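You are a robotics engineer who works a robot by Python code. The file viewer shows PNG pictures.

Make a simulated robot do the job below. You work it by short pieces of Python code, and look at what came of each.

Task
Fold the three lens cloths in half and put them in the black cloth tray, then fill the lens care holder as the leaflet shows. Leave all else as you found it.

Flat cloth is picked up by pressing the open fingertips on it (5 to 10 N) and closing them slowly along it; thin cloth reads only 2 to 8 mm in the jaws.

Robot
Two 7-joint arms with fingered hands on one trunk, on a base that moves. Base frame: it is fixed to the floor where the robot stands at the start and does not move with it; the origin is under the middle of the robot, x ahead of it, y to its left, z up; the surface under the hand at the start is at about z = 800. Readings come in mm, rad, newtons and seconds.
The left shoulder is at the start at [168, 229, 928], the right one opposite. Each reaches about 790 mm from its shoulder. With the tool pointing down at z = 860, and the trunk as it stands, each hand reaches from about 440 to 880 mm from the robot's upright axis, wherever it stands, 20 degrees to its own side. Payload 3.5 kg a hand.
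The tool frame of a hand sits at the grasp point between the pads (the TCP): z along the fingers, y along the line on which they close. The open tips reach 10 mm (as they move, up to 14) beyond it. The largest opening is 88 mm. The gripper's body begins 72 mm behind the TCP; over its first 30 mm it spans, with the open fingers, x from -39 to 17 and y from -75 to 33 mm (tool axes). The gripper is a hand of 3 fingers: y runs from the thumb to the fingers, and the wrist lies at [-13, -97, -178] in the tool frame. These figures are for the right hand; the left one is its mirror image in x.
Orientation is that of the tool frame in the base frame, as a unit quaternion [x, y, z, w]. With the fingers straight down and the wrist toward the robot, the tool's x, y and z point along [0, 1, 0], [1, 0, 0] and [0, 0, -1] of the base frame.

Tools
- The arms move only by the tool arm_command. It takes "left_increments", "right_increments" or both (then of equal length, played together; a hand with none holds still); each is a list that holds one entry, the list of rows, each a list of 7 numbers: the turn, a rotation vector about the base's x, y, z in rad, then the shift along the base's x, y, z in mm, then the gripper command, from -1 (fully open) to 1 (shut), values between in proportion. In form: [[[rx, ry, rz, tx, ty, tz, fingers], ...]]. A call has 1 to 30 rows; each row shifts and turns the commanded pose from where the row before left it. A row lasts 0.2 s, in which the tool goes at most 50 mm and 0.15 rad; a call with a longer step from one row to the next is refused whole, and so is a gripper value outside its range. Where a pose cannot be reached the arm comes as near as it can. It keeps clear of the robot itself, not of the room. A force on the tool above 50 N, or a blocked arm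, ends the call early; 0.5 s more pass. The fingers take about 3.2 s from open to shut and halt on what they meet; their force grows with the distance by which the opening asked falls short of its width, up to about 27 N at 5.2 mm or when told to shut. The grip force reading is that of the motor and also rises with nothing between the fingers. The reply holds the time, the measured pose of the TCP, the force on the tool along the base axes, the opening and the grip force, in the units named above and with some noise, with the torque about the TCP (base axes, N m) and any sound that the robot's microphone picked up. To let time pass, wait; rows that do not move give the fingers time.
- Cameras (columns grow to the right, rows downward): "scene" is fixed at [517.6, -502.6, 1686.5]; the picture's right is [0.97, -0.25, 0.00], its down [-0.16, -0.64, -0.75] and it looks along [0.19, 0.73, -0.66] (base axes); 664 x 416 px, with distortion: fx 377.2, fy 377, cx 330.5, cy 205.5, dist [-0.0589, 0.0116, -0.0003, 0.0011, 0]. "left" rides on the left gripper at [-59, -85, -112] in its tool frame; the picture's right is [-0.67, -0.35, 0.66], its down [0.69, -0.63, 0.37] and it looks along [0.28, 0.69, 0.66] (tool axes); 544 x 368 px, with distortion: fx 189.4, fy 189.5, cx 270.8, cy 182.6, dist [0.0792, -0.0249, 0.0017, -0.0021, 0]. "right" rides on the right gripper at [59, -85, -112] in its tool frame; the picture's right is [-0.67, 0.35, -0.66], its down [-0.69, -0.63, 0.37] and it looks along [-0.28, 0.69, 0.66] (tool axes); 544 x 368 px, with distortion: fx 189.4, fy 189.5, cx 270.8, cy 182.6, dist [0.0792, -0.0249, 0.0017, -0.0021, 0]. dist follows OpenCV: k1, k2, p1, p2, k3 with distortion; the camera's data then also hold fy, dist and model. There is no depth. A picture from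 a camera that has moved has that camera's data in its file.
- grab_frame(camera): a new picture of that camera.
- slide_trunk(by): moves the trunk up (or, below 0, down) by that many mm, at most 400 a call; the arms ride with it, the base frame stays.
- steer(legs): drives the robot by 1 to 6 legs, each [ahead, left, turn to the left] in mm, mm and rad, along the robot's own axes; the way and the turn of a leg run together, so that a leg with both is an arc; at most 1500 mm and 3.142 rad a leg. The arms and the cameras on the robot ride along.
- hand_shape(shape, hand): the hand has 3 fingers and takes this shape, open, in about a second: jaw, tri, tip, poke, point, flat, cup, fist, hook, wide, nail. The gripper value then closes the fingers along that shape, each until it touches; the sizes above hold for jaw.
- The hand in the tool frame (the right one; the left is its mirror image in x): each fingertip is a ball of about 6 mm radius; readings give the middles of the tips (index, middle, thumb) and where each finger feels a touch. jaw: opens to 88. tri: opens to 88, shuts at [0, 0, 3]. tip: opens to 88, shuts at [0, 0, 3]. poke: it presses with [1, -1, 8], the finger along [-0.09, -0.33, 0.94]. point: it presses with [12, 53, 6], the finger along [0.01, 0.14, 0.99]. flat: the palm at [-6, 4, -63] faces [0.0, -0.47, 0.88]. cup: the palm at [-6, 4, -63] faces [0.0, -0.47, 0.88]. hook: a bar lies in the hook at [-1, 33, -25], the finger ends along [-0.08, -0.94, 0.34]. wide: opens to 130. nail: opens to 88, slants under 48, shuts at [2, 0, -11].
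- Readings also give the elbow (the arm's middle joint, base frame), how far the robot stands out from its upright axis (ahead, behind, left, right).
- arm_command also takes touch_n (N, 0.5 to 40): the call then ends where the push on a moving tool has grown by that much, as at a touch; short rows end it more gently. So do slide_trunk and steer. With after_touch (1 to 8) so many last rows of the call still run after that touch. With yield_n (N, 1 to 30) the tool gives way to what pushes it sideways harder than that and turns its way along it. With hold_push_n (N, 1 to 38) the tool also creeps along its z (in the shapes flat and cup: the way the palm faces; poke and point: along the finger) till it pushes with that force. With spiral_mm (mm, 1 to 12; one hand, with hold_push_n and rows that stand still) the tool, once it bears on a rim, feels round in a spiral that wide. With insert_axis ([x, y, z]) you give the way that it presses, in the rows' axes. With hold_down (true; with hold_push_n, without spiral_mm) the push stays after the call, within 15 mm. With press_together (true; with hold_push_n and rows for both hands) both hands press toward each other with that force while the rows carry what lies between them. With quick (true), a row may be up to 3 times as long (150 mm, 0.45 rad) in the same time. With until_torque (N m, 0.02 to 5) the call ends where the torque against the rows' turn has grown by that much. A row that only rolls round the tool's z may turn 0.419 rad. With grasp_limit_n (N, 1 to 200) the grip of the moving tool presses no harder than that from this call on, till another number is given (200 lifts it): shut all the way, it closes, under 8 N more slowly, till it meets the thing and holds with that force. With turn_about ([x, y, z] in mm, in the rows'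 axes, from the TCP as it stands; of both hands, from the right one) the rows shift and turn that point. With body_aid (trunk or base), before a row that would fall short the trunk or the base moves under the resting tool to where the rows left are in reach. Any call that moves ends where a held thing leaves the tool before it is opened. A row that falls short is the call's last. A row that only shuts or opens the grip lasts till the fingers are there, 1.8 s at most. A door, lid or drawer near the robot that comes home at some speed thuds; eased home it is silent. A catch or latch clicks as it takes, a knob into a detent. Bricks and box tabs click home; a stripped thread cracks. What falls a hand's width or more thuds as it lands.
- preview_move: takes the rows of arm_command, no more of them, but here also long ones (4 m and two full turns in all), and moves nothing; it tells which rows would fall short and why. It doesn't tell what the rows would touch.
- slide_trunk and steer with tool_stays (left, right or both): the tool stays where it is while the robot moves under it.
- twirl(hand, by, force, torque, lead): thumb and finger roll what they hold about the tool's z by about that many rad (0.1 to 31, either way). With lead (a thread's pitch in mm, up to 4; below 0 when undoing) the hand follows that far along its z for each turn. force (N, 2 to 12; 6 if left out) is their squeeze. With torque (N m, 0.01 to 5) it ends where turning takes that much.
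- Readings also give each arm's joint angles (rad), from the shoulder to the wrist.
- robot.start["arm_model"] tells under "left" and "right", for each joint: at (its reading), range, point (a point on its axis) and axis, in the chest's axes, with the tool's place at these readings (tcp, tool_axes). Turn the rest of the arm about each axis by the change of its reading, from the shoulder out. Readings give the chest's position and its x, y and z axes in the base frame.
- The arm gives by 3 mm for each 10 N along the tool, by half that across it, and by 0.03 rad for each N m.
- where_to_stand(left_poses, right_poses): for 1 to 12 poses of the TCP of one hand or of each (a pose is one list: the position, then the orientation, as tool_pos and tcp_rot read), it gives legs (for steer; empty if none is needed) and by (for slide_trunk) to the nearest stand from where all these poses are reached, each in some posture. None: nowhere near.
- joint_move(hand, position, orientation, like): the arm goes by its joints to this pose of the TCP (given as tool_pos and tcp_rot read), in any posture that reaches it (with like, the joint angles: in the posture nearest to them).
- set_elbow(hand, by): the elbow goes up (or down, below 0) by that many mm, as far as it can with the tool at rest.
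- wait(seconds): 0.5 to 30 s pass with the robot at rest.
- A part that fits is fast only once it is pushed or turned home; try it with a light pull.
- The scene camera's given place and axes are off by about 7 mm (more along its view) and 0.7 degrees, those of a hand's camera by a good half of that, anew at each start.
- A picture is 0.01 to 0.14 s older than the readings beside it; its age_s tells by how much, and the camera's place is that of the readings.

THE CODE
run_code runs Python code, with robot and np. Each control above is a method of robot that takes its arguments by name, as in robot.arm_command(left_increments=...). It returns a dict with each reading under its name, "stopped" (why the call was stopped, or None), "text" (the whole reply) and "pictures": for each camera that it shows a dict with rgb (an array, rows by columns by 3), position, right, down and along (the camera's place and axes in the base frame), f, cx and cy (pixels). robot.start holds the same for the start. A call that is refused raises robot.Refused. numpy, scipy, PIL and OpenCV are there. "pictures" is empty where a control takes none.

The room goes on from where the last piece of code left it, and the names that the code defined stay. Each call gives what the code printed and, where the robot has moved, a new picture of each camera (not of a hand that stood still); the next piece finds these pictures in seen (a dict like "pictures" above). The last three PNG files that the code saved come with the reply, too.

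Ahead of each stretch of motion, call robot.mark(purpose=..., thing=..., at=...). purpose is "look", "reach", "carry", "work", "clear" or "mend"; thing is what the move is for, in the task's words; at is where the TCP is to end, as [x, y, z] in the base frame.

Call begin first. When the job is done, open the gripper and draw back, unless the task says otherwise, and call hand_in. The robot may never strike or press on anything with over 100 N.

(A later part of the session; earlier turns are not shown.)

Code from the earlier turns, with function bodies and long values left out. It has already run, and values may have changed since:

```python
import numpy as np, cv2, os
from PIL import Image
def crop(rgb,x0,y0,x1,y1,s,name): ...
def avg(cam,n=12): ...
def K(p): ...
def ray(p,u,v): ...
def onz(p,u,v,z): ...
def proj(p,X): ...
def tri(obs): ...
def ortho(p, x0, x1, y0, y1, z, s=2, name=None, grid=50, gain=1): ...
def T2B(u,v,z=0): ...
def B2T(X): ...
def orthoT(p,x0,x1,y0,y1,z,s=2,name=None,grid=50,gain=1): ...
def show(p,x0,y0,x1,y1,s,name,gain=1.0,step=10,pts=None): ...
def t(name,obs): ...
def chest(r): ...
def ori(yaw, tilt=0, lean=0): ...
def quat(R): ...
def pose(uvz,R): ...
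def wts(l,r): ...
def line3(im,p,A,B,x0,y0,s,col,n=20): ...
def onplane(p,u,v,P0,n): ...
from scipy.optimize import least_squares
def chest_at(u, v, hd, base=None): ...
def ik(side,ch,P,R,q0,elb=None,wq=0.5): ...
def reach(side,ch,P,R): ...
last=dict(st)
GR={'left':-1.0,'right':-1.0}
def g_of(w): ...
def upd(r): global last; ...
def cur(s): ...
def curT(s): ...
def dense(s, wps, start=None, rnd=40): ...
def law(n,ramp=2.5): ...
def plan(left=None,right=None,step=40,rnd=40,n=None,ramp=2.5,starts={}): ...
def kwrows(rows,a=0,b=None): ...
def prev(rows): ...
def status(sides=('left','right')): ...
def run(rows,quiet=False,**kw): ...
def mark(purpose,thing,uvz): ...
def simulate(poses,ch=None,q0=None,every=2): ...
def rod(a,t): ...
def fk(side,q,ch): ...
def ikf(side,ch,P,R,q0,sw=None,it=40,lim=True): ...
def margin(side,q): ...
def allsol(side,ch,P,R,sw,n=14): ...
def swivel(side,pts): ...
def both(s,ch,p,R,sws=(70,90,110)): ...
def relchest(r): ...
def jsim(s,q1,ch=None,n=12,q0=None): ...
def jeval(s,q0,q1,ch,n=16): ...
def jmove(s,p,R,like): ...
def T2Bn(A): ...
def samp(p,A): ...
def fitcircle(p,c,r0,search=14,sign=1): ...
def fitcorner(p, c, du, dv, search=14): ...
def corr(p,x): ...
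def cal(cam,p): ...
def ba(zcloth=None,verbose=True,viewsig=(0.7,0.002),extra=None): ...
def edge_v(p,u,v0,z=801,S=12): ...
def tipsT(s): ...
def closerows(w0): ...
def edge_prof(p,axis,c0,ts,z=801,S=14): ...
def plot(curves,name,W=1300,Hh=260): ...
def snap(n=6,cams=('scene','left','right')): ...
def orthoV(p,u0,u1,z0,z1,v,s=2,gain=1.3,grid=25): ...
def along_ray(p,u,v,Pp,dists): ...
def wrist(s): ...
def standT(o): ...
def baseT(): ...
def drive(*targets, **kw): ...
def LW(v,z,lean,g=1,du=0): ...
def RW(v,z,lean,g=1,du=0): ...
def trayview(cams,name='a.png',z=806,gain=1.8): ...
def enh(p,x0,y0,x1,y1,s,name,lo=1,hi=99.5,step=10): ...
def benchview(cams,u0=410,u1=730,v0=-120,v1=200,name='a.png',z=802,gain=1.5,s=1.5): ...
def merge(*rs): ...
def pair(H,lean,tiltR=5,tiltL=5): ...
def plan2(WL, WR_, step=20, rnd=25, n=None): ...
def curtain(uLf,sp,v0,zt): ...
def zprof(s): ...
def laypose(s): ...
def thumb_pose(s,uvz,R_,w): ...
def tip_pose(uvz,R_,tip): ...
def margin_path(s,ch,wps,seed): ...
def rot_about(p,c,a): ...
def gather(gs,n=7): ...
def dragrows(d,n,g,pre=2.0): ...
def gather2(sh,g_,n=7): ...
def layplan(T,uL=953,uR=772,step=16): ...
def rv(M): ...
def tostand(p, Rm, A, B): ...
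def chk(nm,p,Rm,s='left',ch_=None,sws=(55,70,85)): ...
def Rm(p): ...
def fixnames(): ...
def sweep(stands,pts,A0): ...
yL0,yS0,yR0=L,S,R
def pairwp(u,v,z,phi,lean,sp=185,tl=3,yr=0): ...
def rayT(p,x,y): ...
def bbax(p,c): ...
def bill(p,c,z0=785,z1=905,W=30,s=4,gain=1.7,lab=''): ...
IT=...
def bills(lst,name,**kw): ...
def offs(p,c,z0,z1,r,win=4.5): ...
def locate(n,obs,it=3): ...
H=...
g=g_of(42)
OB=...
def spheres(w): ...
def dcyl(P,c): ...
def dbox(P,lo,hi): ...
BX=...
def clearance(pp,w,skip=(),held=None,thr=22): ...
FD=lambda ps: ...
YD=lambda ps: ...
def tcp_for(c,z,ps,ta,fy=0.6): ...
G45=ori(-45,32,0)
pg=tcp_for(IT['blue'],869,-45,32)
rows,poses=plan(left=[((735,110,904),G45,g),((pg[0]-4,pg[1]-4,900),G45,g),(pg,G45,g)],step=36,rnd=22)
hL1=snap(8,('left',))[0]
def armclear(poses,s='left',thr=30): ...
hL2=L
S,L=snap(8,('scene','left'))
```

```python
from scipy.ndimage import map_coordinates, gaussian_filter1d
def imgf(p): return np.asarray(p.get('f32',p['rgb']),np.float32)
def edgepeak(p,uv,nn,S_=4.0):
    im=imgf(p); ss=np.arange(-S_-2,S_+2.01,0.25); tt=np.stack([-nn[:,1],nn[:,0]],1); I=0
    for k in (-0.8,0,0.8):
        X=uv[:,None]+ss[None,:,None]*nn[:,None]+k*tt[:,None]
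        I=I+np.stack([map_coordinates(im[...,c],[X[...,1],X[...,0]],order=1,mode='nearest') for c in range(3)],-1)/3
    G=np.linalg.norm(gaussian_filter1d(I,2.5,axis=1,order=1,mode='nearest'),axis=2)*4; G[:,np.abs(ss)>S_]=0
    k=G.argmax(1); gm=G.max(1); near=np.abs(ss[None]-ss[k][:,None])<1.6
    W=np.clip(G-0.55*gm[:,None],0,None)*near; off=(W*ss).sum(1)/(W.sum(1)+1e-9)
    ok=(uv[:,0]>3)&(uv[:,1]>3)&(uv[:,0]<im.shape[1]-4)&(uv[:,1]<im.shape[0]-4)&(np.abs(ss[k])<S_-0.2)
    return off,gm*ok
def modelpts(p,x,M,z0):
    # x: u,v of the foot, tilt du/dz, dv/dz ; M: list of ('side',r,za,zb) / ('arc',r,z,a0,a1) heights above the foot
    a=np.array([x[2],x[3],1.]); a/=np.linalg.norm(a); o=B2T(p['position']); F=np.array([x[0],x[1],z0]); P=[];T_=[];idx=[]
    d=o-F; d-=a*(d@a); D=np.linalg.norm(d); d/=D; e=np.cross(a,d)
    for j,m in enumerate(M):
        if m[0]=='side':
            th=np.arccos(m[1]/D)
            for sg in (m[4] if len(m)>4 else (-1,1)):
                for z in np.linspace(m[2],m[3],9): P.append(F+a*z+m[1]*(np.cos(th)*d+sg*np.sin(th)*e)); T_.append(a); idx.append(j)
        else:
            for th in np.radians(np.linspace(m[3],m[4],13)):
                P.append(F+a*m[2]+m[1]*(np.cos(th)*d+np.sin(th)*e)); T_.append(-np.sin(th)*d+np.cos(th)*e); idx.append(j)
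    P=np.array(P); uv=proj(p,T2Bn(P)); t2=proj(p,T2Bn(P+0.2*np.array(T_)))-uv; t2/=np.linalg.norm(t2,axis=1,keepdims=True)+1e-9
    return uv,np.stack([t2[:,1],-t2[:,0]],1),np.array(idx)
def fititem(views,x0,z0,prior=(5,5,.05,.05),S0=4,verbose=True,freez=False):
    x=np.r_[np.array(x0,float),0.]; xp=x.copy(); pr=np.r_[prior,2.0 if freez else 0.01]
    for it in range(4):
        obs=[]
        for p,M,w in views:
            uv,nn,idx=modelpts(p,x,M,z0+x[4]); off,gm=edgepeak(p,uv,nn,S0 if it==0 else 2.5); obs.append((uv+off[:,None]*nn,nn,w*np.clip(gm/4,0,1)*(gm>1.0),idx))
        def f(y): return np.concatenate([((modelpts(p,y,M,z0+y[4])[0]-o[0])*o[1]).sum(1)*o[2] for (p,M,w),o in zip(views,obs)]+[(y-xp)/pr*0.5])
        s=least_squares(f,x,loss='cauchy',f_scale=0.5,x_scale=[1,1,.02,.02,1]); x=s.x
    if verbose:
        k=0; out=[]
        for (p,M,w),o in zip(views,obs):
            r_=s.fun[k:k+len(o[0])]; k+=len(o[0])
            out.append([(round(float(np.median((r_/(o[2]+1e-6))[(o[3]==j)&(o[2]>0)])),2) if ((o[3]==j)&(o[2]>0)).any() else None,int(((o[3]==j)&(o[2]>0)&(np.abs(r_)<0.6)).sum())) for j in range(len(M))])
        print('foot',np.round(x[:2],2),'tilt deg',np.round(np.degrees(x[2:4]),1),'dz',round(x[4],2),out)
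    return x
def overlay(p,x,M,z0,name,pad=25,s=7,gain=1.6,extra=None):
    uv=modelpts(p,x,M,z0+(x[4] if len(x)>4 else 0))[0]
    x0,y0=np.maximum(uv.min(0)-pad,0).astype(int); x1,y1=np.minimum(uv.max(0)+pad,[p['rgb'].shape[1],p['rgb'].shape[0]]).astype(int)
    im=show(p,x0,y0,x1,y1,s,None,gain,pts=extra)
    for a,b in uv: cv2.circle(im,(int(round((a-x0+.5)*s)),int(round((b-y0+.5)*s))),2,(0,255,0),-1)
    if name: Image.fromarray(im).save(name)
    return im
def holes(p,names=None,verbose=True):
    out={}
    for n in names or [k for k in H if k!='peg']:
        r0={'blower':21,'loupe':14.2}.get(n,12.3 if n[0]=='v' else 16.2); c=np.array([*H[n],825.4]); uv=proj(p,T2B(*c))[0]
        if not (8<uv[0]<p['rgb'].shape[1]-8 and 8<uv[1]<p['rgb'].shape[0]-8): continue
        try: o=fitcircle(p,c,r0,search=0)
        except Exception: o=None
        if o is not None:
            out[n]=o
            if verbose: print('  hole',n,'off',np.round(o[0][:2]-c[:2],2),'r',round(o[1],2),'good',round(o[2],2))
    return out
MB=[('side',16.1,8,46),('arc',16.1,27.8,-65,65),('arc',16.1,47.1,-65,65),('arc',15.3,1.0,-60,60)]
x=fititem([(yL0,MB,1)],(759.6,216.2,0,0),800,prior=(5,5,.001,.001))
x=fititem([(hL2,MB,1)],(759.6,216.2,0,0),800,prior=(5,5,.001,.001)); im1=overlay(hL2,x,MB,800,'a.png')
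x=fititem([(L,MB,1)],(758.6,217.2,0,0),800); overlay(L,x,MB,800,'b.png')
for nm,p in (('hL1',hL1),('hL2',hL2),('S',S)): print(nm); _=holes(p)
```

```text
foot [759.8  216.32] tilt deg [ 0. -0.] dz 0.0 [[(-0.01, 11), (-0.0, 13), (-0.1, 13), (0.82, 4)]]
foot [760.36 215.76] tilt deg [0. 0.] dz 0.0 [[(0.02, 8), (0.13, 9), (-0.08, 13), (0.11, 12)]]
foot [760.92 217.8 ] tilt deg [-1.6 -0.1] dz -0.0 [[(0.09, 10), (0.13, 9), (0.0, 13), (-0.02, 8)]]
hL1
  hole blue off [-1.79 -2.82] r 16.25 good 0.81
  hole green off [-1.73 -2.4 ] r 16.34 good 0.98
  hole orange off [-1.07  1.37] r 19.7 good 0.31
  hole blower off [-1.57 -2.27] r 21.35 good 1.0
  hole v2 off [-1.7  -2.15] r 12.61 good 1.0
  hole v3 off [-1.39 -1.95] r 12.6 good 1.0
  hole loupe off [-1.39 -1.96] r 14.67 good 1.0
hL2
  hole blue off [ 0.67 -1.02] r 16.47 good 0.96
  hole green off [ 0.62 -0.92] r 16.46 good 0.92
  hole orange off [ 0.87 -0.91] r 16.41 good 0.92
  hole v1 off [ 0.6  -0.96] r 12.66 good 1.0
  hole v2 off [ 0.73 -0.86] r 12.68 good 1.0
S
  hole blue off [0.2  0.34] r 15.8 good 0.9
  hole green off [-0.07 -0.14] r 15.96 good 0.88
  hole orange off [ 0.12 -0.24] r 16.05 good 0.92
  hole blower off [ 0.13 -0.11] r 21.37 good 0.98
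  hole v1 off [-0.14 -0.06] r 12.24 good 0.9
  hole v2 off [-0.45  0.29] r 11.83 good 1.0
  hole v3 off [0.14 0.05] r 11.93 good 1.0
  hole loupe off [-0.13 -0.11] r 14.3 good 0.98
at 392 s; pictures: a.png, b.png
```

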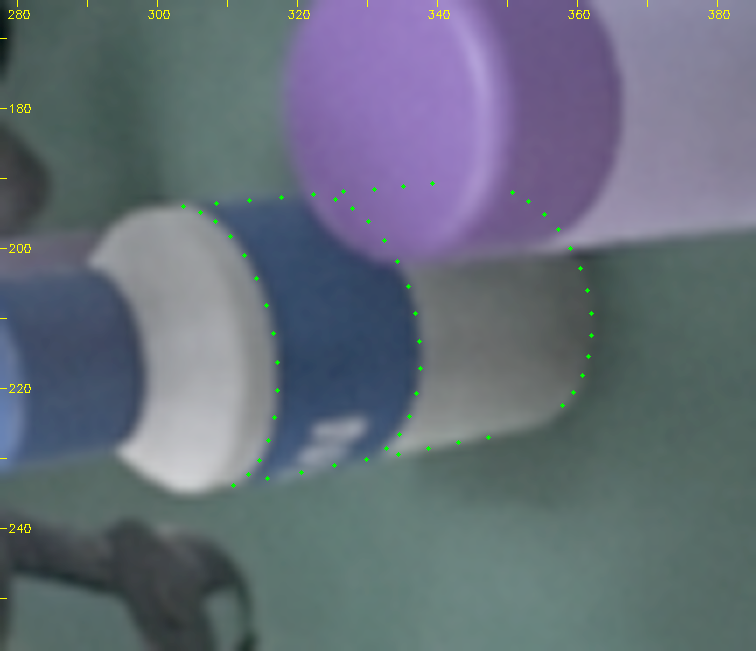

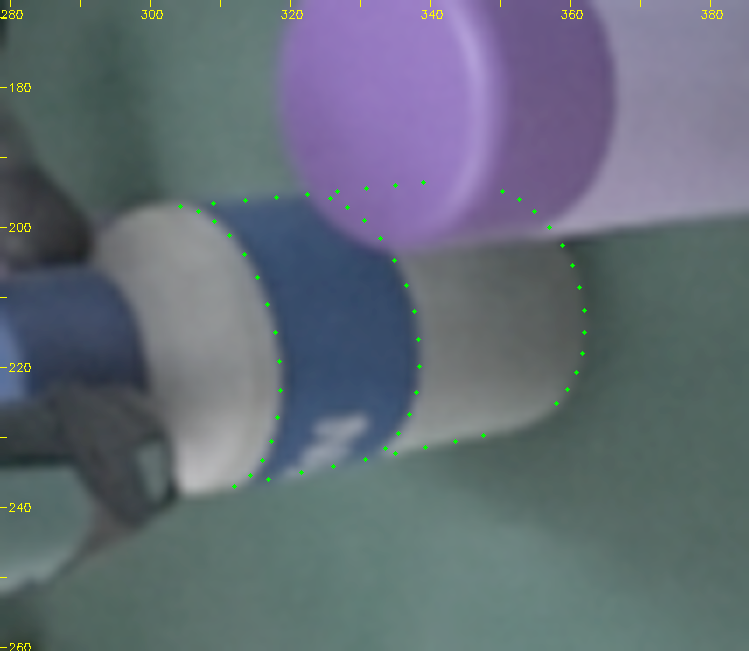

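```python
c0=curT('left'); G45=cur('left')[1]; zpick=c0[2]
tg=(824.1,114.1,zpick+29.5)
mark('carry','blue bottle',(tg[0],tg[1],zpick+5))
rows,poses=plan(left=[((c0[0],c0[1],zpick+33),G45,1.0),((tg[0],tg[1],zpick+33),G45,1.0),(tg,G45,1.0)],step=20,rnd=15)
o=prev(rows); clearance(poses['left'],15,skip=('blue',),held=(16,69,3.6,3.1)); armclear(poses)
r=run(rows)
S,L=snap(8,('scene','left'))
c1=curT('left'); zf=800+c1[2]-zpick
x=fititem([(L,MB,1)],(c1[0]+3.6,c1[1]+3.1,0,0),zf); hs=holes(L)
ring=lambda c,r_: T2Bn(np.array([[c[0]+r_*np.cos(a),c[1]+r_*np.sin(a),825.4] for a in np.linspace(0,6.28,40)]))
overlay(L,x,MB,zf,'a.png',extra=ring(H['blue'],16.5))
```

```text
preview: 10 rows every row is in reach
left fingertips at the last pose, as now bent (base frame): [[763.0, 346.0, 893.0], [769.0, 357.0, 900.0], [741.0, 362.0, 897.0]]
clear: {}
arm: {} end elbow [ 515.  347. 1059.] q [ 1.01  1.68 -0.63  2.04  1.36 -1.2   0.56]
   >> left joints allow a turn about the tool's z of: [2.269, -1.396] | stops so far: 1
t 394.2 stopped None base [158. -90.] -17.6 chest [244.4, -37.8, 1024.5]
  left [823.8 114.5 898.9] F [ 2.1  1.1 -2.7] w 14.6 gf 8.1 elbow [ 512.  349. 1060.] q [ 0.96  1.69 -0.56  2.06  1.36 -1.21  0.56]
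foot [827.56 116.95] tilt deg [-1.3  0.8] dz 0.0 [[(0.05, 13), (-0.04, 12), (-0.01, 13), (-0.1, 13)]]
  hole blue off [ 0.56 -1.71] r 16.98 good 0.54
  hole green off [ 0.33 -1.76] r 16.74 good 1.0
  hole orange off [ 0.51 -1.87] r 16.74 good 1.0
  hole blower off [ 0.53 -2.03] r 21.65 good 0.65
  hole v1 off [ 0.16 -1.7 ] r 12.92 good 1.0
  hole v2 off [ 0.23 -1.65] r 12.91 good 1.0
  hole v3 off [ 0.42 -1.75] r 12.9 good 0.65
at 394 s; pictures: scene, left, a.png
```

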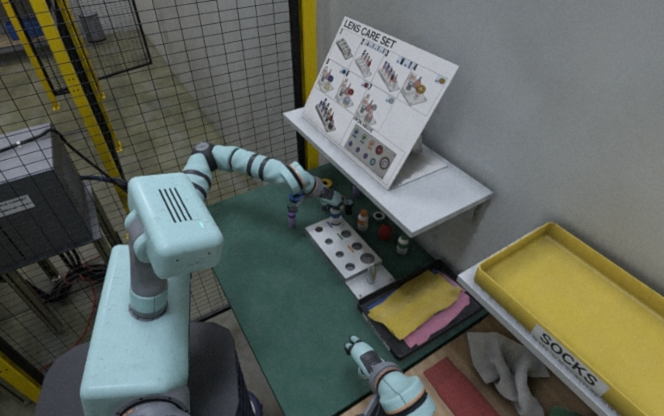

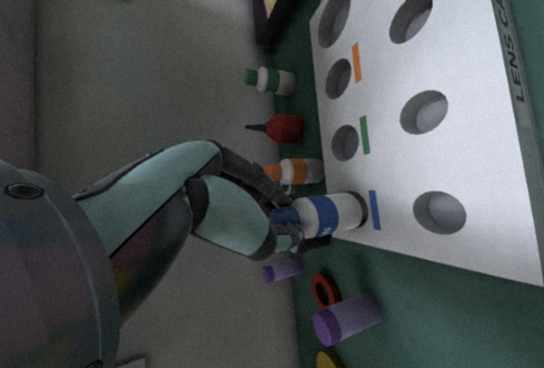

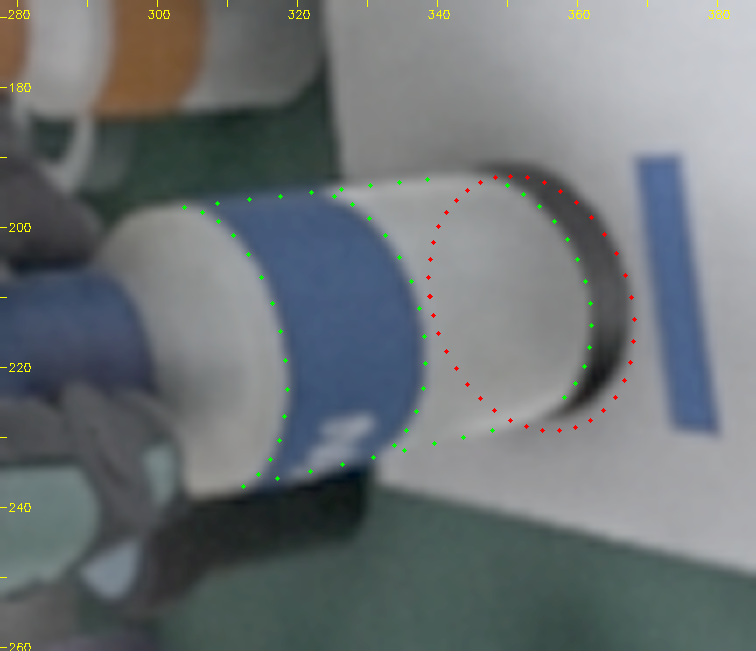

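```python
def holeoff(hs,c):
    W=[];D=[]
    for n,o in hs.items():
        if o[2]>0.8: D.append(o[0][:2]-np.array(H[n])); W.append(1/(30+np.hypot(H[n][0]-c[0],H[n][1]-c[1]))**2)
    W=np.array(W); return (np.array(D)*W[:,None]).sum(0)/W.sum()
def insert(x,zf,target,down=30,touch=5,fixtilt=1.0,n=7):
    a=np.array([x[2],x[3],1.])*[fixtilt,fixtilt,1]; a/=np.linalg.norm(a); w_=np.cross(a,[0,0,1.])   # bench rotvec that rights the item
    F=np.array([x[0],x[1],zf]); T0=curT('left'); d=np.cross(w_,T0-F)+np.array([target[0]-x[0],target[1]-x[1],0])
    print('trim',np.round(d,2),'turn',np.round(np.degrees(w_),1))
    g_=GR['left']; rows=[[float(k) for k in list(T2B(*w_))+list(T2B(d[0],d[1],d[2]-1.5))]+[g_]]+[[0,0,0,0,0,-(down-1.5)/n,g_]]*n
    return run({'left':rows},touch_n=touch)
tgt=np.array(H['blue'])+holeoff(hs,H['blue']); print(tgt)
r=insert(x,zf,tgt,down=29)
print('foot z',800+curT('left')[2]-zpick)
S,L=snap(8,('scene','left'))
c1=curT('left'); zf=800+c1[2]-zpick
show(L,250,160,400,270,7,'a.png',1.6)
```

```text
[827.375109   116.36845237]
trim [ 1.42 -1.51  0.05] turn [ 0.8  1.3 -0. ]
   >> left joints allow a turn about the tool's z of: [4.538, -1.396] | stops so far: 1 | stopped in row 8 (left hand): the force on the tool changed by as much as was asked; the commanded pose now lies on the row's line, as far along as the tool got
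STOPPED stopped in row 8 (left hand): the force on the tool changed by as much as was asked; the commanded pose now lies on the row's line, as far along as the tool got
t 396.5 stopped stopped in row 8 (left hand): the force on the tool changed by as much as was asked; the commanded pose now lies on the row's line, as far along as the tool got base [158. -90.] -17.6 chest [244.2, -37.9, 1024.5]
  left [825.  113.  876.4] F [ 1.   0.3 -0.9] w 13.4 gf 11.2 elbow [ 518.  347. 1048.] q [ 0.94  1.65 -0.58  2.05  1.33 -1.21  0.55]
foot z 807.1000000000001
at 396 s; pictures: scene, left, a.png
```

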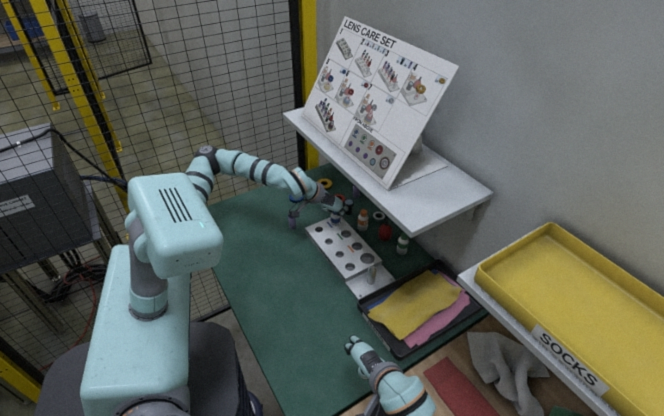

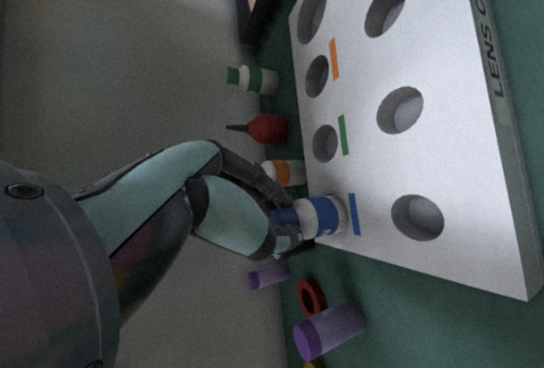

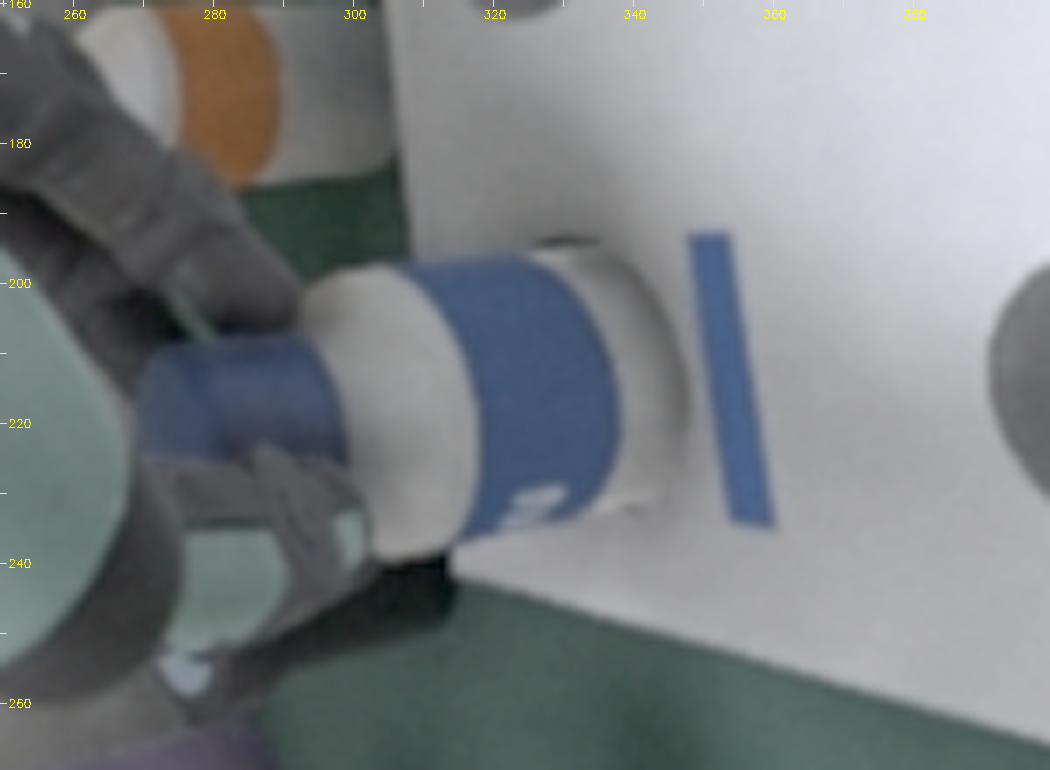

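```python
hs=holes(L,verbose=False); off=holeoff(hs,H['v1']); print(off)
def ringz(c,r_,z,a0=0,a1=6.28,n=40): return T2Bn(np.array([[c[0]+r_*np.cos(a),c[1]+r_*np.sin(a),z] for a in np.linspace(a0,a1,n)]))
ims=[]
for z in (807.4,803.4):
    pts=np.vstack([ringz(np.array(H[n])+off,12.7,z,-1.4,1.4,9) for n in ('v1','v2')])
    ims.append(show(L,365,75,455,250,5,None,1.8,pts=pts))
Image.fromarray(np.hstack(ims)).save('a.png')
MB2=[('side',16.1,24,46),('arc',16.1,27.8,-65,65),('arc',16.1,47.1,-65,65)]
x=fititem([(L,MB2,1)],(*(np.array(H['blue'])+off),0,0),zf,prior=(.3,.3,.01,.01),freez=True)
```

```text
[ 0.13640524 -1.51212194]
foot [827.13 117.22] tilt deg [0.2 0. ] dz 0.17 [[(-0.04, 13), (0.11, 13), (-0.08, 12)]]
at 396 s; pictures: a.png
```

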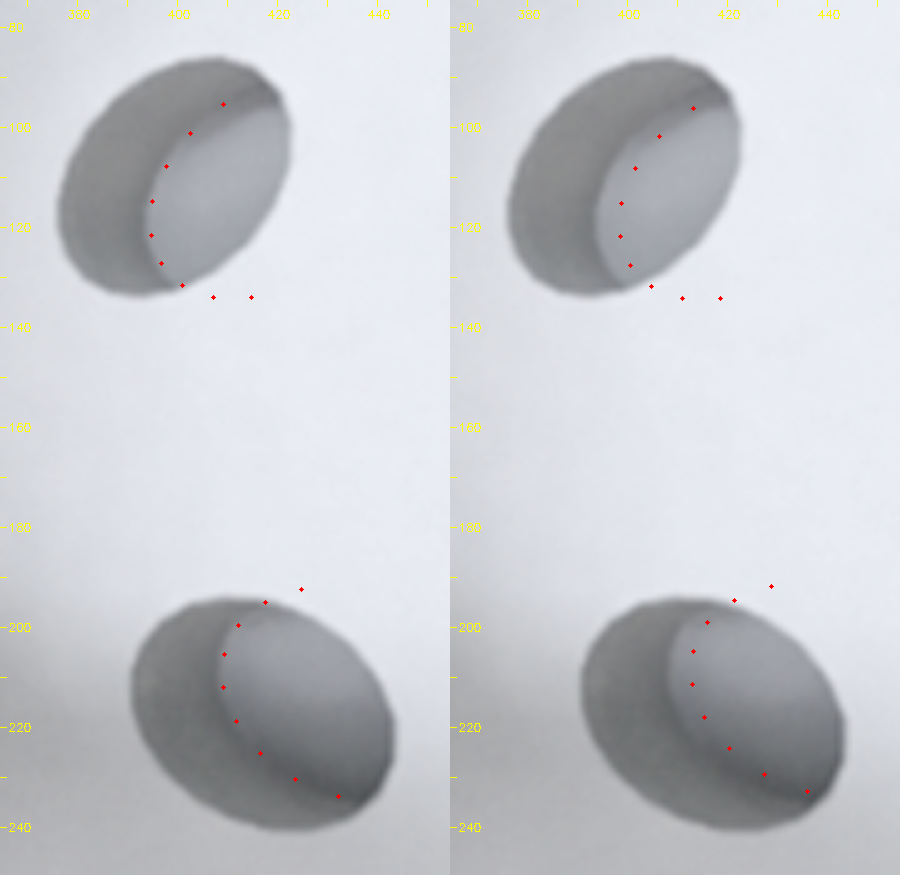

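```python
hL3=L
for n in ('green','orange'):
    x=fititem([(hL3,MB,1)],(*IT[n],0,0),800,prior=(5,5,.001,.001))
def tcp_for(c,z,ps,ta,fy=-0.7,ff=None):
    f=1.3*np.cos(np.radians(ta))+3.5*np.sin(np.radians(ta)) if ff is None else ff
    P=np.array([c[0],c[1],z])-f*FD(ps)-fy*YD(ps); return tuple(float(a) for a in P)
OB['blue']=[*H['blue'],16.3,882.5]
G45=ori(-45,32,0); g=g_of(42)
pg=tcp_for((949.3,-77.2),869,-45,32); c0=curT('left')
mark('clear','blue bottle',(c0[0],c0[1],898))
r=run({'left':[[0,0,0,0,0,0,g]]},quiet=True)
rows,poses=plan(left=[((c0[0],c0[1],899),G45,g),((868,-28,897),G45,g),((pg[0]-5,pg[1]-3,895),G45,g),(pg,G45,g)],step=34,rnd=14)
o=prev(rows); clearance(poses['left'],42); armclear(poses)
```

```text
foot [949.93 -78.11] tilt deg [-0.  0.] dz -0.0 [[(0.0, 13), (0.06, 12), (0.0, 13), (-0.1, 13)]]
foot [903.09  69.69] tilt deg [-0.  0.] dz 0.0 [[(-0.01, 15), (0.06, 11), (0.07, 9), (-1.23, 2)]]
   >> left joints allow a turn about the tool's z of: [4.538, -1.396] | stops so far: 1
preview: 11 rows every row is in reach
left fingertips at the last pose, as now bent (base frame): [[951.0, 191.0, 863.0], [957.0, 202.0, 870.0], [905.0, 221.0, 867.0]]
clear: {'blue': (2, 'tip', 0), 'green': (3, 'tip', 10), 'shelf': (17, 'wrist', 6)}
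arm: {} end elbow [641. 149. 976.] q [ 1.47  0.86 -0.84  1.3   1.12 -1.42  0.47]
at 398 s; pictures: scene, left
```

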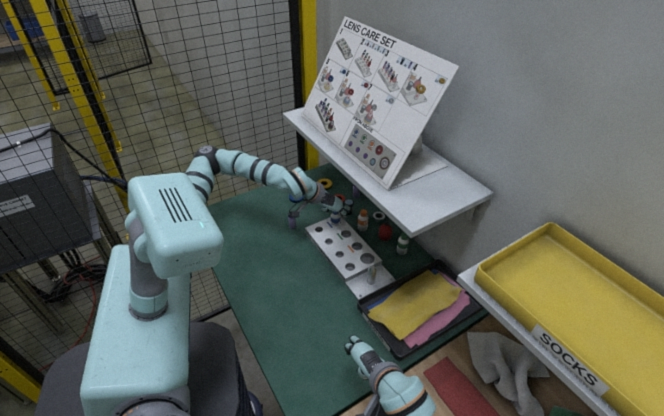

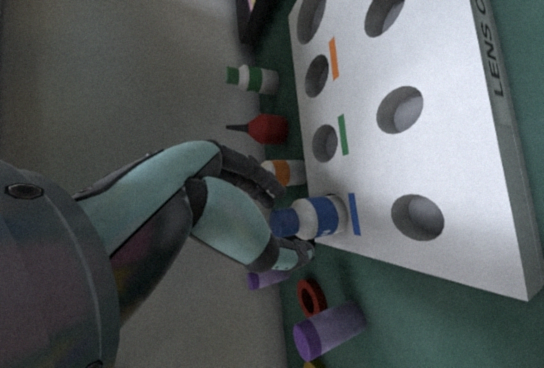

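```python
mark('reach','green bottle',pg)
r=run(rows)
S,L=snap(8,('scene','left'))
x=fititem([(L,MB,1)],(949.5,-77.5,0,0),800,prior=(5,5,.001,.001)); overlay(L,x,MB,800,'a.png',pad=45,s=5)
print('want',np.round(tcp_for(x[:2],869,-45,32),1),'at',np.round(curT('left'),1))
```

```text
>> left joints allow a turn about the tool's z of: [1.047, -1.92] | stops so far: 1
t 401.1 stopped None base [158. -90.] -17.6 chest [245.3, -38.5, 1024.4]
  left [947.6 -79.9 868.4] F [1.1 0.7 0. ] w 39.8 gf 0.1 elbow [641. 151. 974.] q [ 1.46  0.86 -0.81  1.33  1.11 -1.47  0.49]
foot [949.03 -79.31] tilt deg [0. 0.] dz 0.0 [[(0.0, 14), (-0.04, 11), (-0.2, 13), (0.17, 13)]]
want [947.4 -81.9 869. ] at [947.6 -79.9 868.4]
at 401 s; pictures: scene, left, a.png
```

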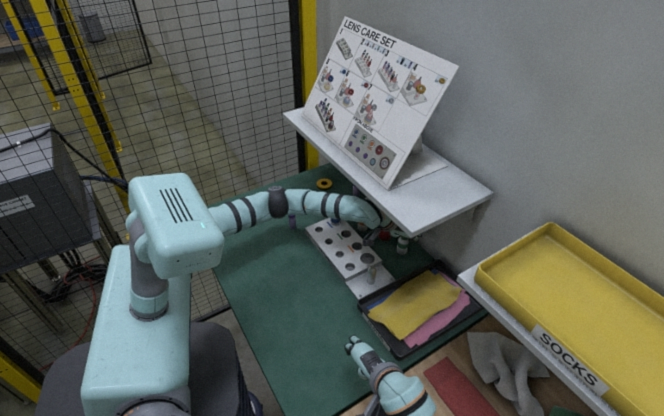

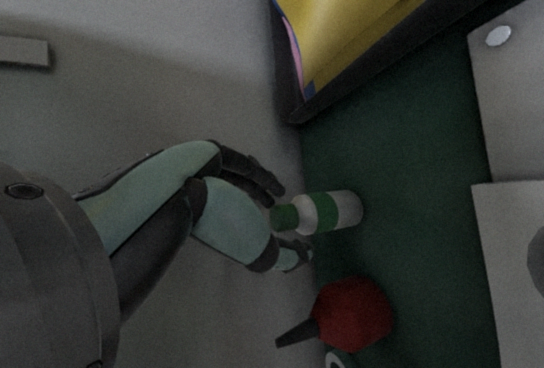

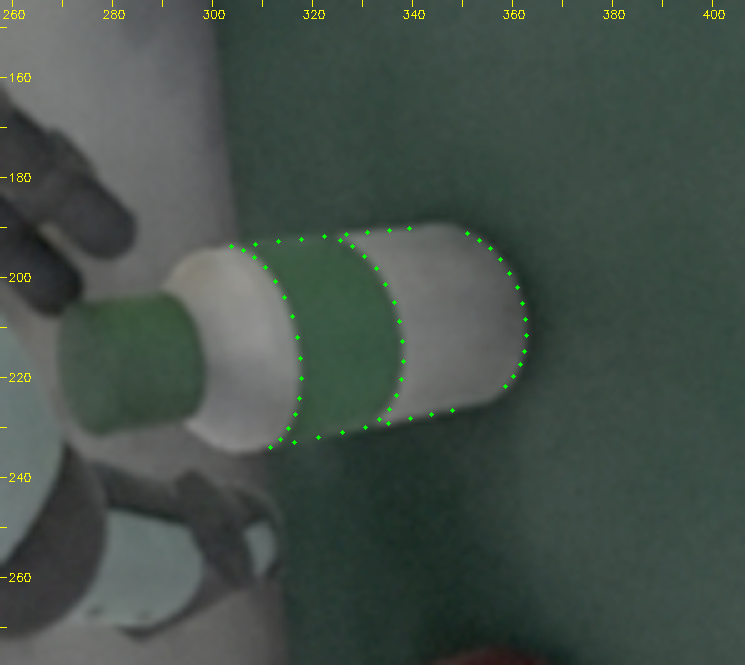

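```python
def grip(want,lim=12,g_mid=None):
    d=np.array(want)-curT('left'); g_=GR['left']
    if np.linalg.norm(d)<0.8: rows=[[0,0,0,0,0,0,1.0]]
    else: rows=[[0,0,0]+[float(a) for a in T2B(*d)]+[1.0 if np.linalg.norm(d)<2.6 else g_],[0,0,0,0,0,0,1.0]]
    r=run({'left':rows},quiet=True,grasp_limit_n=lim)
    print('grip at',np.round(curT('left'),1),'w',last['left_grip_width'],'gf',last['left_finger_force'],last['left_fingertips'],'touch',last.get('left_touch'))
    return r
def carry(name,M,x,vias,dest,off,zhover=829.5,lift=33,R_=None,held_r=16,step=26,go=True):
    c0=curT('left'); R0=cur('left')[1]; R_=R0 if R_ is None else R_; rel=np.array([x[0]-c0[0],x[1]-c0[1],800-c0[2]]); rel2=B2T(R_@R0.T@T2B(*rel))
    tg=np.array([dest[0]+off[0],dest[1]+off[1],zhover])-rel2
    wps=[((c0[0],c0[1],c0[2]+lift),R0,1.0)]+[((v[0]-rel[0],v[1]-rel[1],c0[2]+(v[2] if len(v)>2 else lift)),None if len(v)<4 else v[3],1.0) for v in vias]+[((tg[0],tg[1],c0[2]+lift),R_,1.0),(tuple(tg),R_,1.0)]
    rows,poses=plan(left=wps,step=step,rnd=18)
    o=prev(rows); clearance(poses['left'],last['left_grip_width'],skip=(name,),held=(held_r,-rel[2],rel[0],rel[1])); armclear(poses)
    return rows,tg,rel2,'every row' in o['text']
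r=grip(tcp_for(x[:2],869,-45,32))
L=snap(6,('left',))[0]; x=fititem([(L,MB,1)],x[:4],800); zpick=curT('left')[2]
rows,tg,rel,ok=carry('green',MB,x,[(880,-32)],H['green'],(0.2,-2.0))
```

```text
>> left joints allow a turn about the tool's z of: [1.047, -1.92] | stops so far: 1
grip at [947.8 -81.2 868.8] w 26.6 gf 0.0 [[-4.5, 18.2, 3.5], [8.9, 16.9, 2.9], [-0.5, -20.2, 1.5]] touch [[-4.0, 9.2, 4.4], [7.6, 9.9, 3.4], [1.8, -9.3, 2.8]]
foot [948.92 -79.37] tilt deg [-0.4  1. ] dz 0.0 [[(0.02, 16), (0.05, 11), (-0.01, 13), (-0.03, 13)]]
preview: 11 rows every row is in reach
left fingertips at the last pose, as now bent (base frame): [[784.0, 287.0, 893.0], [789.0, 297.0, 901.0], [759.0, 304.0, 897.0]]
clear: {'shelf': (11, 'wrist', 2)}
arm: {} end elbow [ 563.  309. 1016.] q [ 1.14  1.44 -0.64  2.03  1.35 -1.51  0.7 ]
at 402 s; pictures: scene, left
```

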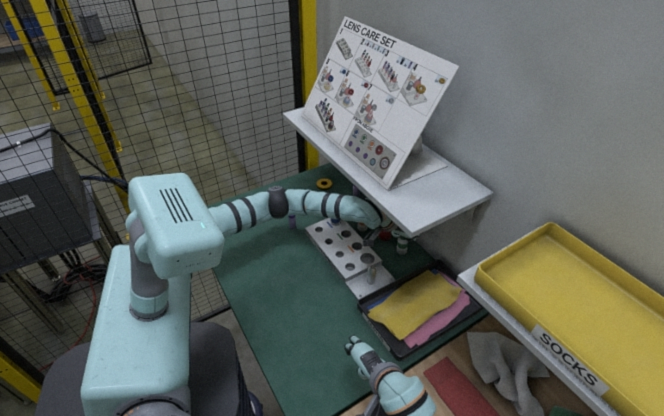

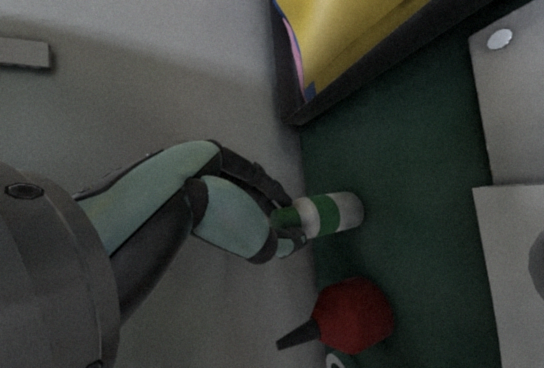

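```python
r=upd(robot.wait(seconds=0.5)); print('w',last['left_grip_width'],'gf',last['left_finger_force'],last['left_fingertips'])
def grip(want,lim=12):
    d=np.array(want)-curT('left'); g_=GR['left']
    rows=([[0,0,0]+[float(a) for a in T2B(*d)]+[g_]] if np.linalg.norm(d)>1.2 else [])+[[0,0,0,0,0,0,1.0]]
    r=run({'left':rows},quiet=True,grasp_limit_n=lim)
    print('grip at',np.round(curT('left'),1),'w',last['left_grip_width'],'gf',last['left_finger_force'],last['left_fingertips'],'touch',last.get('left_touch'))
    return r
def hover(M,rel,dest,name='a.png',rh=16.5):
    S,L=snap(8,('scene','left')); c1=curT('left'); zf=c1[2]+rel[2]
    x=fititem([(L,M,1)],(c1[0]+rel[0],c1[1]+rel[1],0,0),zf); hs=holes(L,verbose=False)
    print({k:(np.round(o[0][:2]-np.array(H[k]),1).tolist(),round(o[2],1)) for k,o in hs.items()})
    tgt=np.array(dest)+holeoff(hs,dest); print('zf',round(zf,1),'hole',np.round(tgt,2),'err',np.round(x[:2]-tgt,2))
    overlay(L,x,M,zf,name,extra=ringz(tgt,rh,825.4))
    return S,L,x,zf,tgt
if last['left_finger_force']>5:
    L=snap(6,('left',))[0]; x=fititem([(L,MB,1)],x[:4],800)
    rows,tg,rel,ok=carry('green',MB,x,[(885,-35,31.5)],H['green'],(0.2,-2.0),lift=31.5)
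    if ok:
        mark('carry','green bottle',(tg[0],tg[1],tg[2]-22))
        r=run(rows); S,L,x,zf,tgt=hover(MB,rel,H['green'])
```

```text
w 17.0 gf 12.3 [[-5.2, 12.2, 2.9], [9.5, 13.1, 2.8], [0.4, -14.9, 1.2]]
foot [949.76 -77.13] tilt deg [-1.1 -0.5] dz 0.0 [[(0.02, 14), (0.11, 11), (-0.03, 13), (-0.07, 13)]]
preview: 11 rows every row is in reach
left fingertips at the last pose, as now bent (base frame): [[783.0, 285.0, 893.0], [789.0, 295.0, 901.0], [761.0, 301.0, 897.0]]
clear: {'shelf': (13, 'wrist', 2)}
arm: {} end elbow [ 564.  308. 1016.] q [ 1.14  1.43 -0.64  2.04  1.35 -1.52  0.71]
   >> left joints allow a turn about the tool's z of: [4.712, -1.222] | stops so far: 1
t 405.6 stopped None base [158. -90.] -17.6 chest [244.4, -38.0, 1025.2]
  left [825.5  50.6 898.6] F [ 2.1 -0.4 -2.8] w 14.0 gf 11.9 elbow [ 562.  311. 1019.] q [ 1.14  1.44 -0.63  2.05  1.35 -1.52  0.72]
foot [829.1   58.14] tilt deg [-2.4 -2.4] dz 0.0 [[(-0.04, 16), (-0.06, 12), (-0.0, 13), (0.02, 13)]]
{'blue': ([2.3, 0.3], np.float64(0.4)), 'green': ([0.3, -1.7], np.float64(0.5)), 'orange': ([0.2, -1.9], np.float64(1.0)), 'blower': ([0.3, -2.1], np.float64(1.0)), 'v1': ([-0.2, -1.7], np.float64(1.0)), 'v2': ([-0.1, -1.7], np.float64(1.0)), 'v3': ([0.0, -1.8], np.float64(1.0)), 'loupe': ([0.2, -1.9], np.float64(0.7))}
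zf 830.2 hole [827.54  54.49] err [1.55 3.65]
at 406 s; pictures: scene, left, a.png
```

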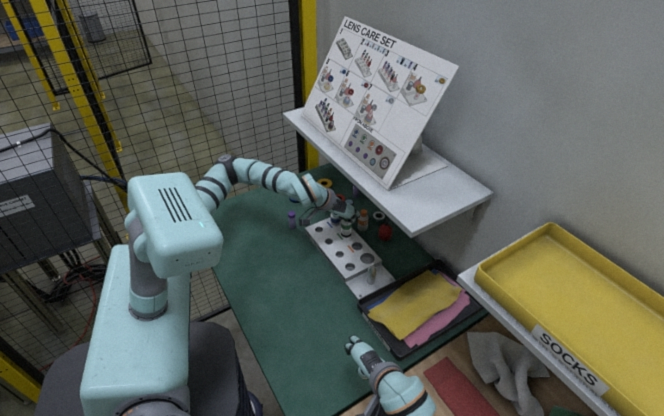

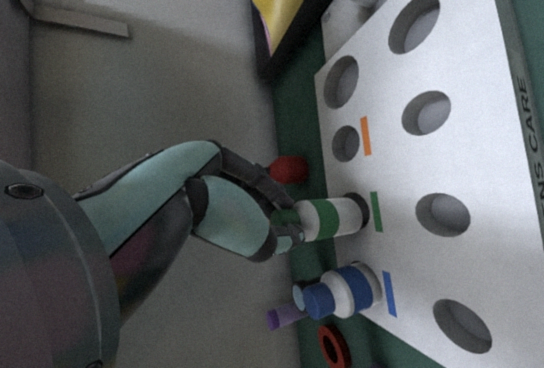

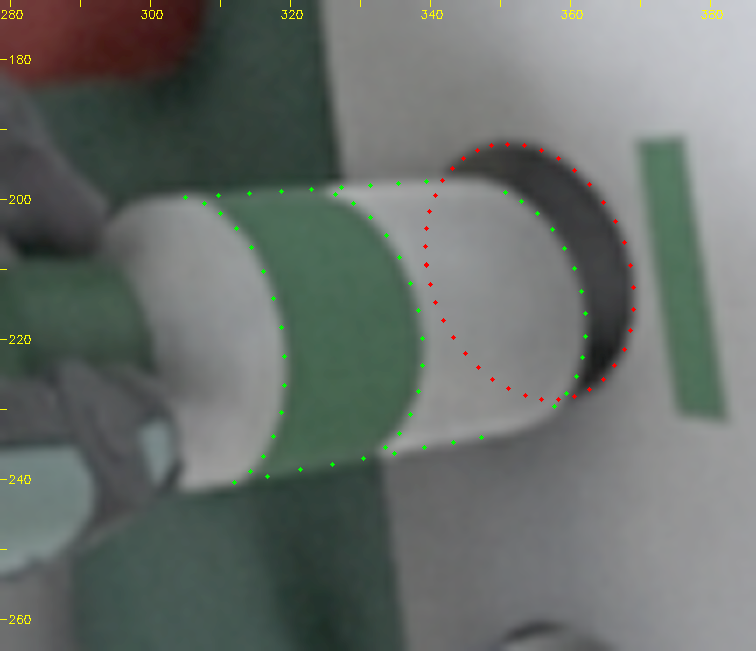

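```python
def trim(x,zf,target,dz=-1.5,fixtilt=1.0):
    a=np.array([x[2],x[3],1.])*[fixtilt,fixtilt,1]; a/=np.linalg.norm(a); w_=np.cross(a,[0,0,1.])
    F=np.array([x[0],x[1],zf]); T0=curT('left'); d=np.cross(w_,T0-F)+np.array([target[0]-x[0],target[1]-x[1],dz])
    print('trim',np.round(d,2),'turn',np.round(np.degrees(w_),1))
    r=run({'left':[[float(k) for k in list(T2B(*w_))+list(T2B(*d))]+[GR['left']]]},quiet=True)
    v=F-T0; return v+np.cross(w_,v)
rel=trim(x,zf,tgt,dz=-2)
S,L,x,zf,tgt=hover(MB,rel,H['green'])
```

```text
trim [ 1.31 -0.76 -1.53] turn [-2.4  2.4  0. ]
   >> left joints allow a turn about the tool's z of: [2.269, -1.222] | stops so far: 1
foot [827.7   54.59] tilt deg [-0.3  0.1] dz 0.0 [[(-0.0, 14), (-0.08, 11), (0.02, 13), (0.04, 13)]]
{'blue': ([1.1, -0.9], np.float64(0.5)), 'green': ([0.9, -1.7], np.float64(0.5)), 'orange': ([0.0, -2.0], np.float64(1.0)), 'blower': ([-0.0, -2.2], np.float64(1.0)), 'v1': ([-0.3, -1.8], np.float64(0.8)), 'v2': ([-0.3, -1.8], np.float64(1.0)), 'v3': ([-0.2, -1.9], np.float64(1.0)), 'loupe': ([-0.0, -2.0], np.float64(0.8))}
zf 828.1 hole [827.35  54.39] err [0.35 0.2 ]
at 406 s; pictures: scene, left, a.png
```

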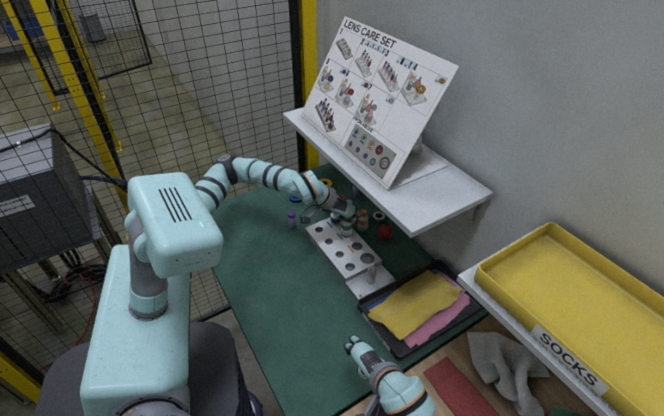

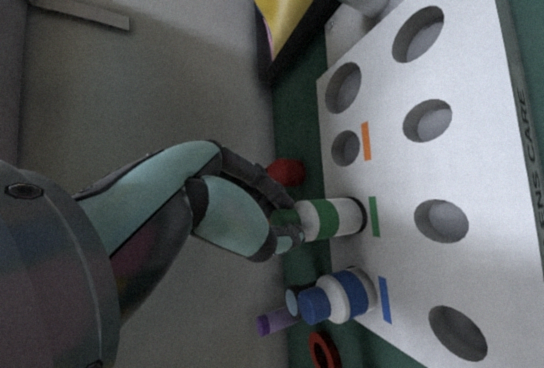

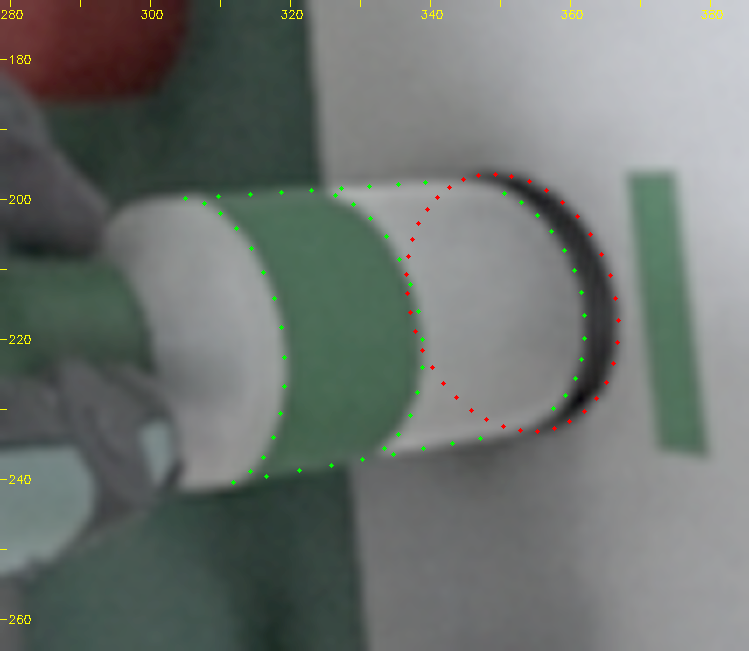

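```python
r=insert(x,zf,tgt,down=zf-807.3+4,fixtilt=0,n=6)
zend=curT('left')[2]+rel[2]; print('foot z',round(zend,1))
def release(name,w,zup=899):
    c0=curT('left'); mark('clear',name,(c0[0],c0[1],zup)); r=run({'left':[[0,0,0,0,0,0,g_of(w)]]},quiet=True); print('open',last['left_grip_width'])
if zend<808.8:
    release('green bottle',42); OB['green']=[*H['green'],16.3,882.5]
    pg=tcp_for((903.0,69.2),869,-45,32); c0=curT('left'); g=GR['left']
    rows,poses=plan(left=[((c0[0],c0[1],899),G45,g),((pg[0]-4,pg[1]-1,896),G45,g),(pg,G45,g)],step=26,rnd=12)
    o=prev(rows); clearance(poses['left'],42); armclear(poses)
```

```text
trim [-0.35 -0.2   0.  ] turn [ 0.  0. -0.]
   >> left joints allow a turn about the tool's z of: [4.712, -1.222] | stops so far: 1 | stopped in row 7 (left hand): the force on the tool changed by as much as was asked; the commanded pose now lies on the row's line, as far along as the tool got
STOPPED stopped in row 7 (left hand): the force on the tool changed by as much as was asked; the commanded pose now lies on the row's line, as far along as the tool got
t 408.3 stopped stopped in row 7 (left hand): the force on the tool changed by as much as was asked; the commanded pose now lies on the row's line, as far along as the tool got base [158. -90.] -17.6 chest [244.1, -38.1, 1025.1]
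  left [826.3  49.9 877.1] F [ 1.4  0.6 -0.6] w 14.2 gf 12.2 elbow [ 560.  314. 1011.] q [ 1.09  1.43 -0.63  2.03  1.34 -1.45  0.7 ]
foot z 808.2
   >> left joints allow a turn about the tool's z of: [4.712, -1.222] | stops so far: 1
open 40.9
preview: 7 rows every row is in reach
left fingertips at the last pose, as now bent (base frame): [[864.0, 316.0, 864.0], [870.0, 327.0, 870.0], [817.0, 345.0, 867.0]]
clear: {'green': (1, 'tip', 0), 'orange': (2, 'tip', 6), 'blower': (12, 'fing', 6), 'shelf': (19, 'wrist', 3)}
arm: {} end elbow [581. 286. 987.] q [ 1.14  1.29 -0.65  1.7   1.25 -1.33  0.42]
at 410 s; pictures: scene, left
```

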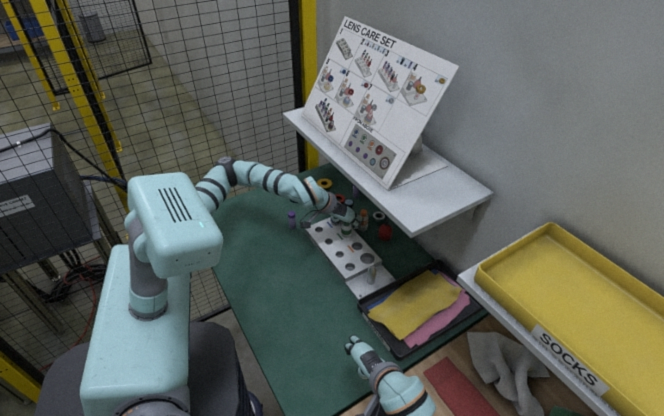

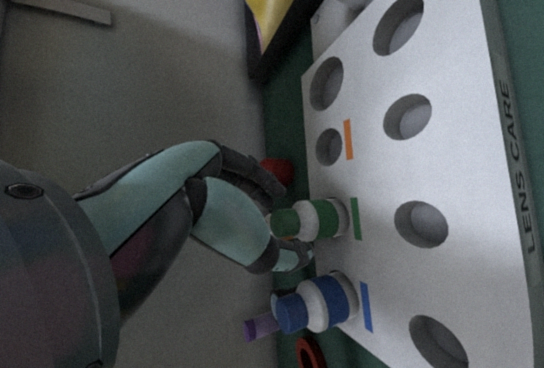

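```python
mark('reach','orange bottle',pg)
r=run(rows)
L=snap(8,('left',))[0]
x=fititem([(L,MB,1)],(903,69.2,0,0),800,prior=(5,5,.001,.001)); overlay(L,x,MB,800,'b.png',pad=45,s=4)
want=tcp_for(x[:2],869,-45,32); print('want',np.round(want,1),'at',np.round(curT('left'),1))
if np.linalg.norm(np.array(want)-curT('left'))<4:
    r=grip(want)
    L=snap(6,('left',))[0]; x=fititem([(L,MB,1)],x[:4],800)
    rows,tg,rel,ok=carry('orange',MB,x,[(886,14,31.5)],H['orange'],(-0.4,-2.8),lift=31.5,step=22)
```

```text
>> left joints allow a turn about the tool's z of: [4.363, -2.793] | stops so far: 1
t 411.3 stopped None base [158. -90.] -17.6 chest [244.6, -37.9, 1025.2]
  left [901.9  66.3 868.8] F [ 1.2  0.5 -0.6] w 41.6 gf 0.1 elbow [580. 289. 990.] q [ 1.14  1.31 -0.65  1.72  1.26 -1.34  0.43]
foot [903.47  69.42] tilt deg [ 0. -0.] dz 0.0 [[(-0.14, 11), (1.31, 6), (-0.06, 12), (-0.19, 3)]]
want [901.9  66.8 869. ] at [901.9  66.3 868.8]
   >> left joints allow a turn about the tool's z of: [4.363, -2.793] | stops so far: 1
grip at [901.5  65.9 868.7] w 15.8 gf 8.7 [[-5.0, 11.0, 3.0], [8.6, 11.3, 2.6], [0.0, -14.8, 1.7]] touch [[-3.3, 7.8, 4.3], [8.5, 7.9, 2.4], [0.8, -11.3, 3.3]]
foot [907.18  71.4 ] tilt deg [-4.2 -1.2] dz 0.0 [[(0.12, 10), (1.16, 3), (0.08, 11), (-0.55, 3)]]
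preview: 10 rows every row is in reach
left fingertips at the last pose, as now bent (base frame): [[797.0, 223.0, 893.0], [804.0, 233.0, 900.0], [776.0, 239.0, 897.0]]
clear: {'blower': (18, 'fing', 0), 'shelf': (12, 'wrist', 3), 'held-blower': (21, 831, 4)}
arm: {} end elbow [600. 261. 997.] q [ 1.28  1.23 -0.73  2.    1.33 -1.71  0.85]
at 413 s; pictures: scene, left, b.png
```

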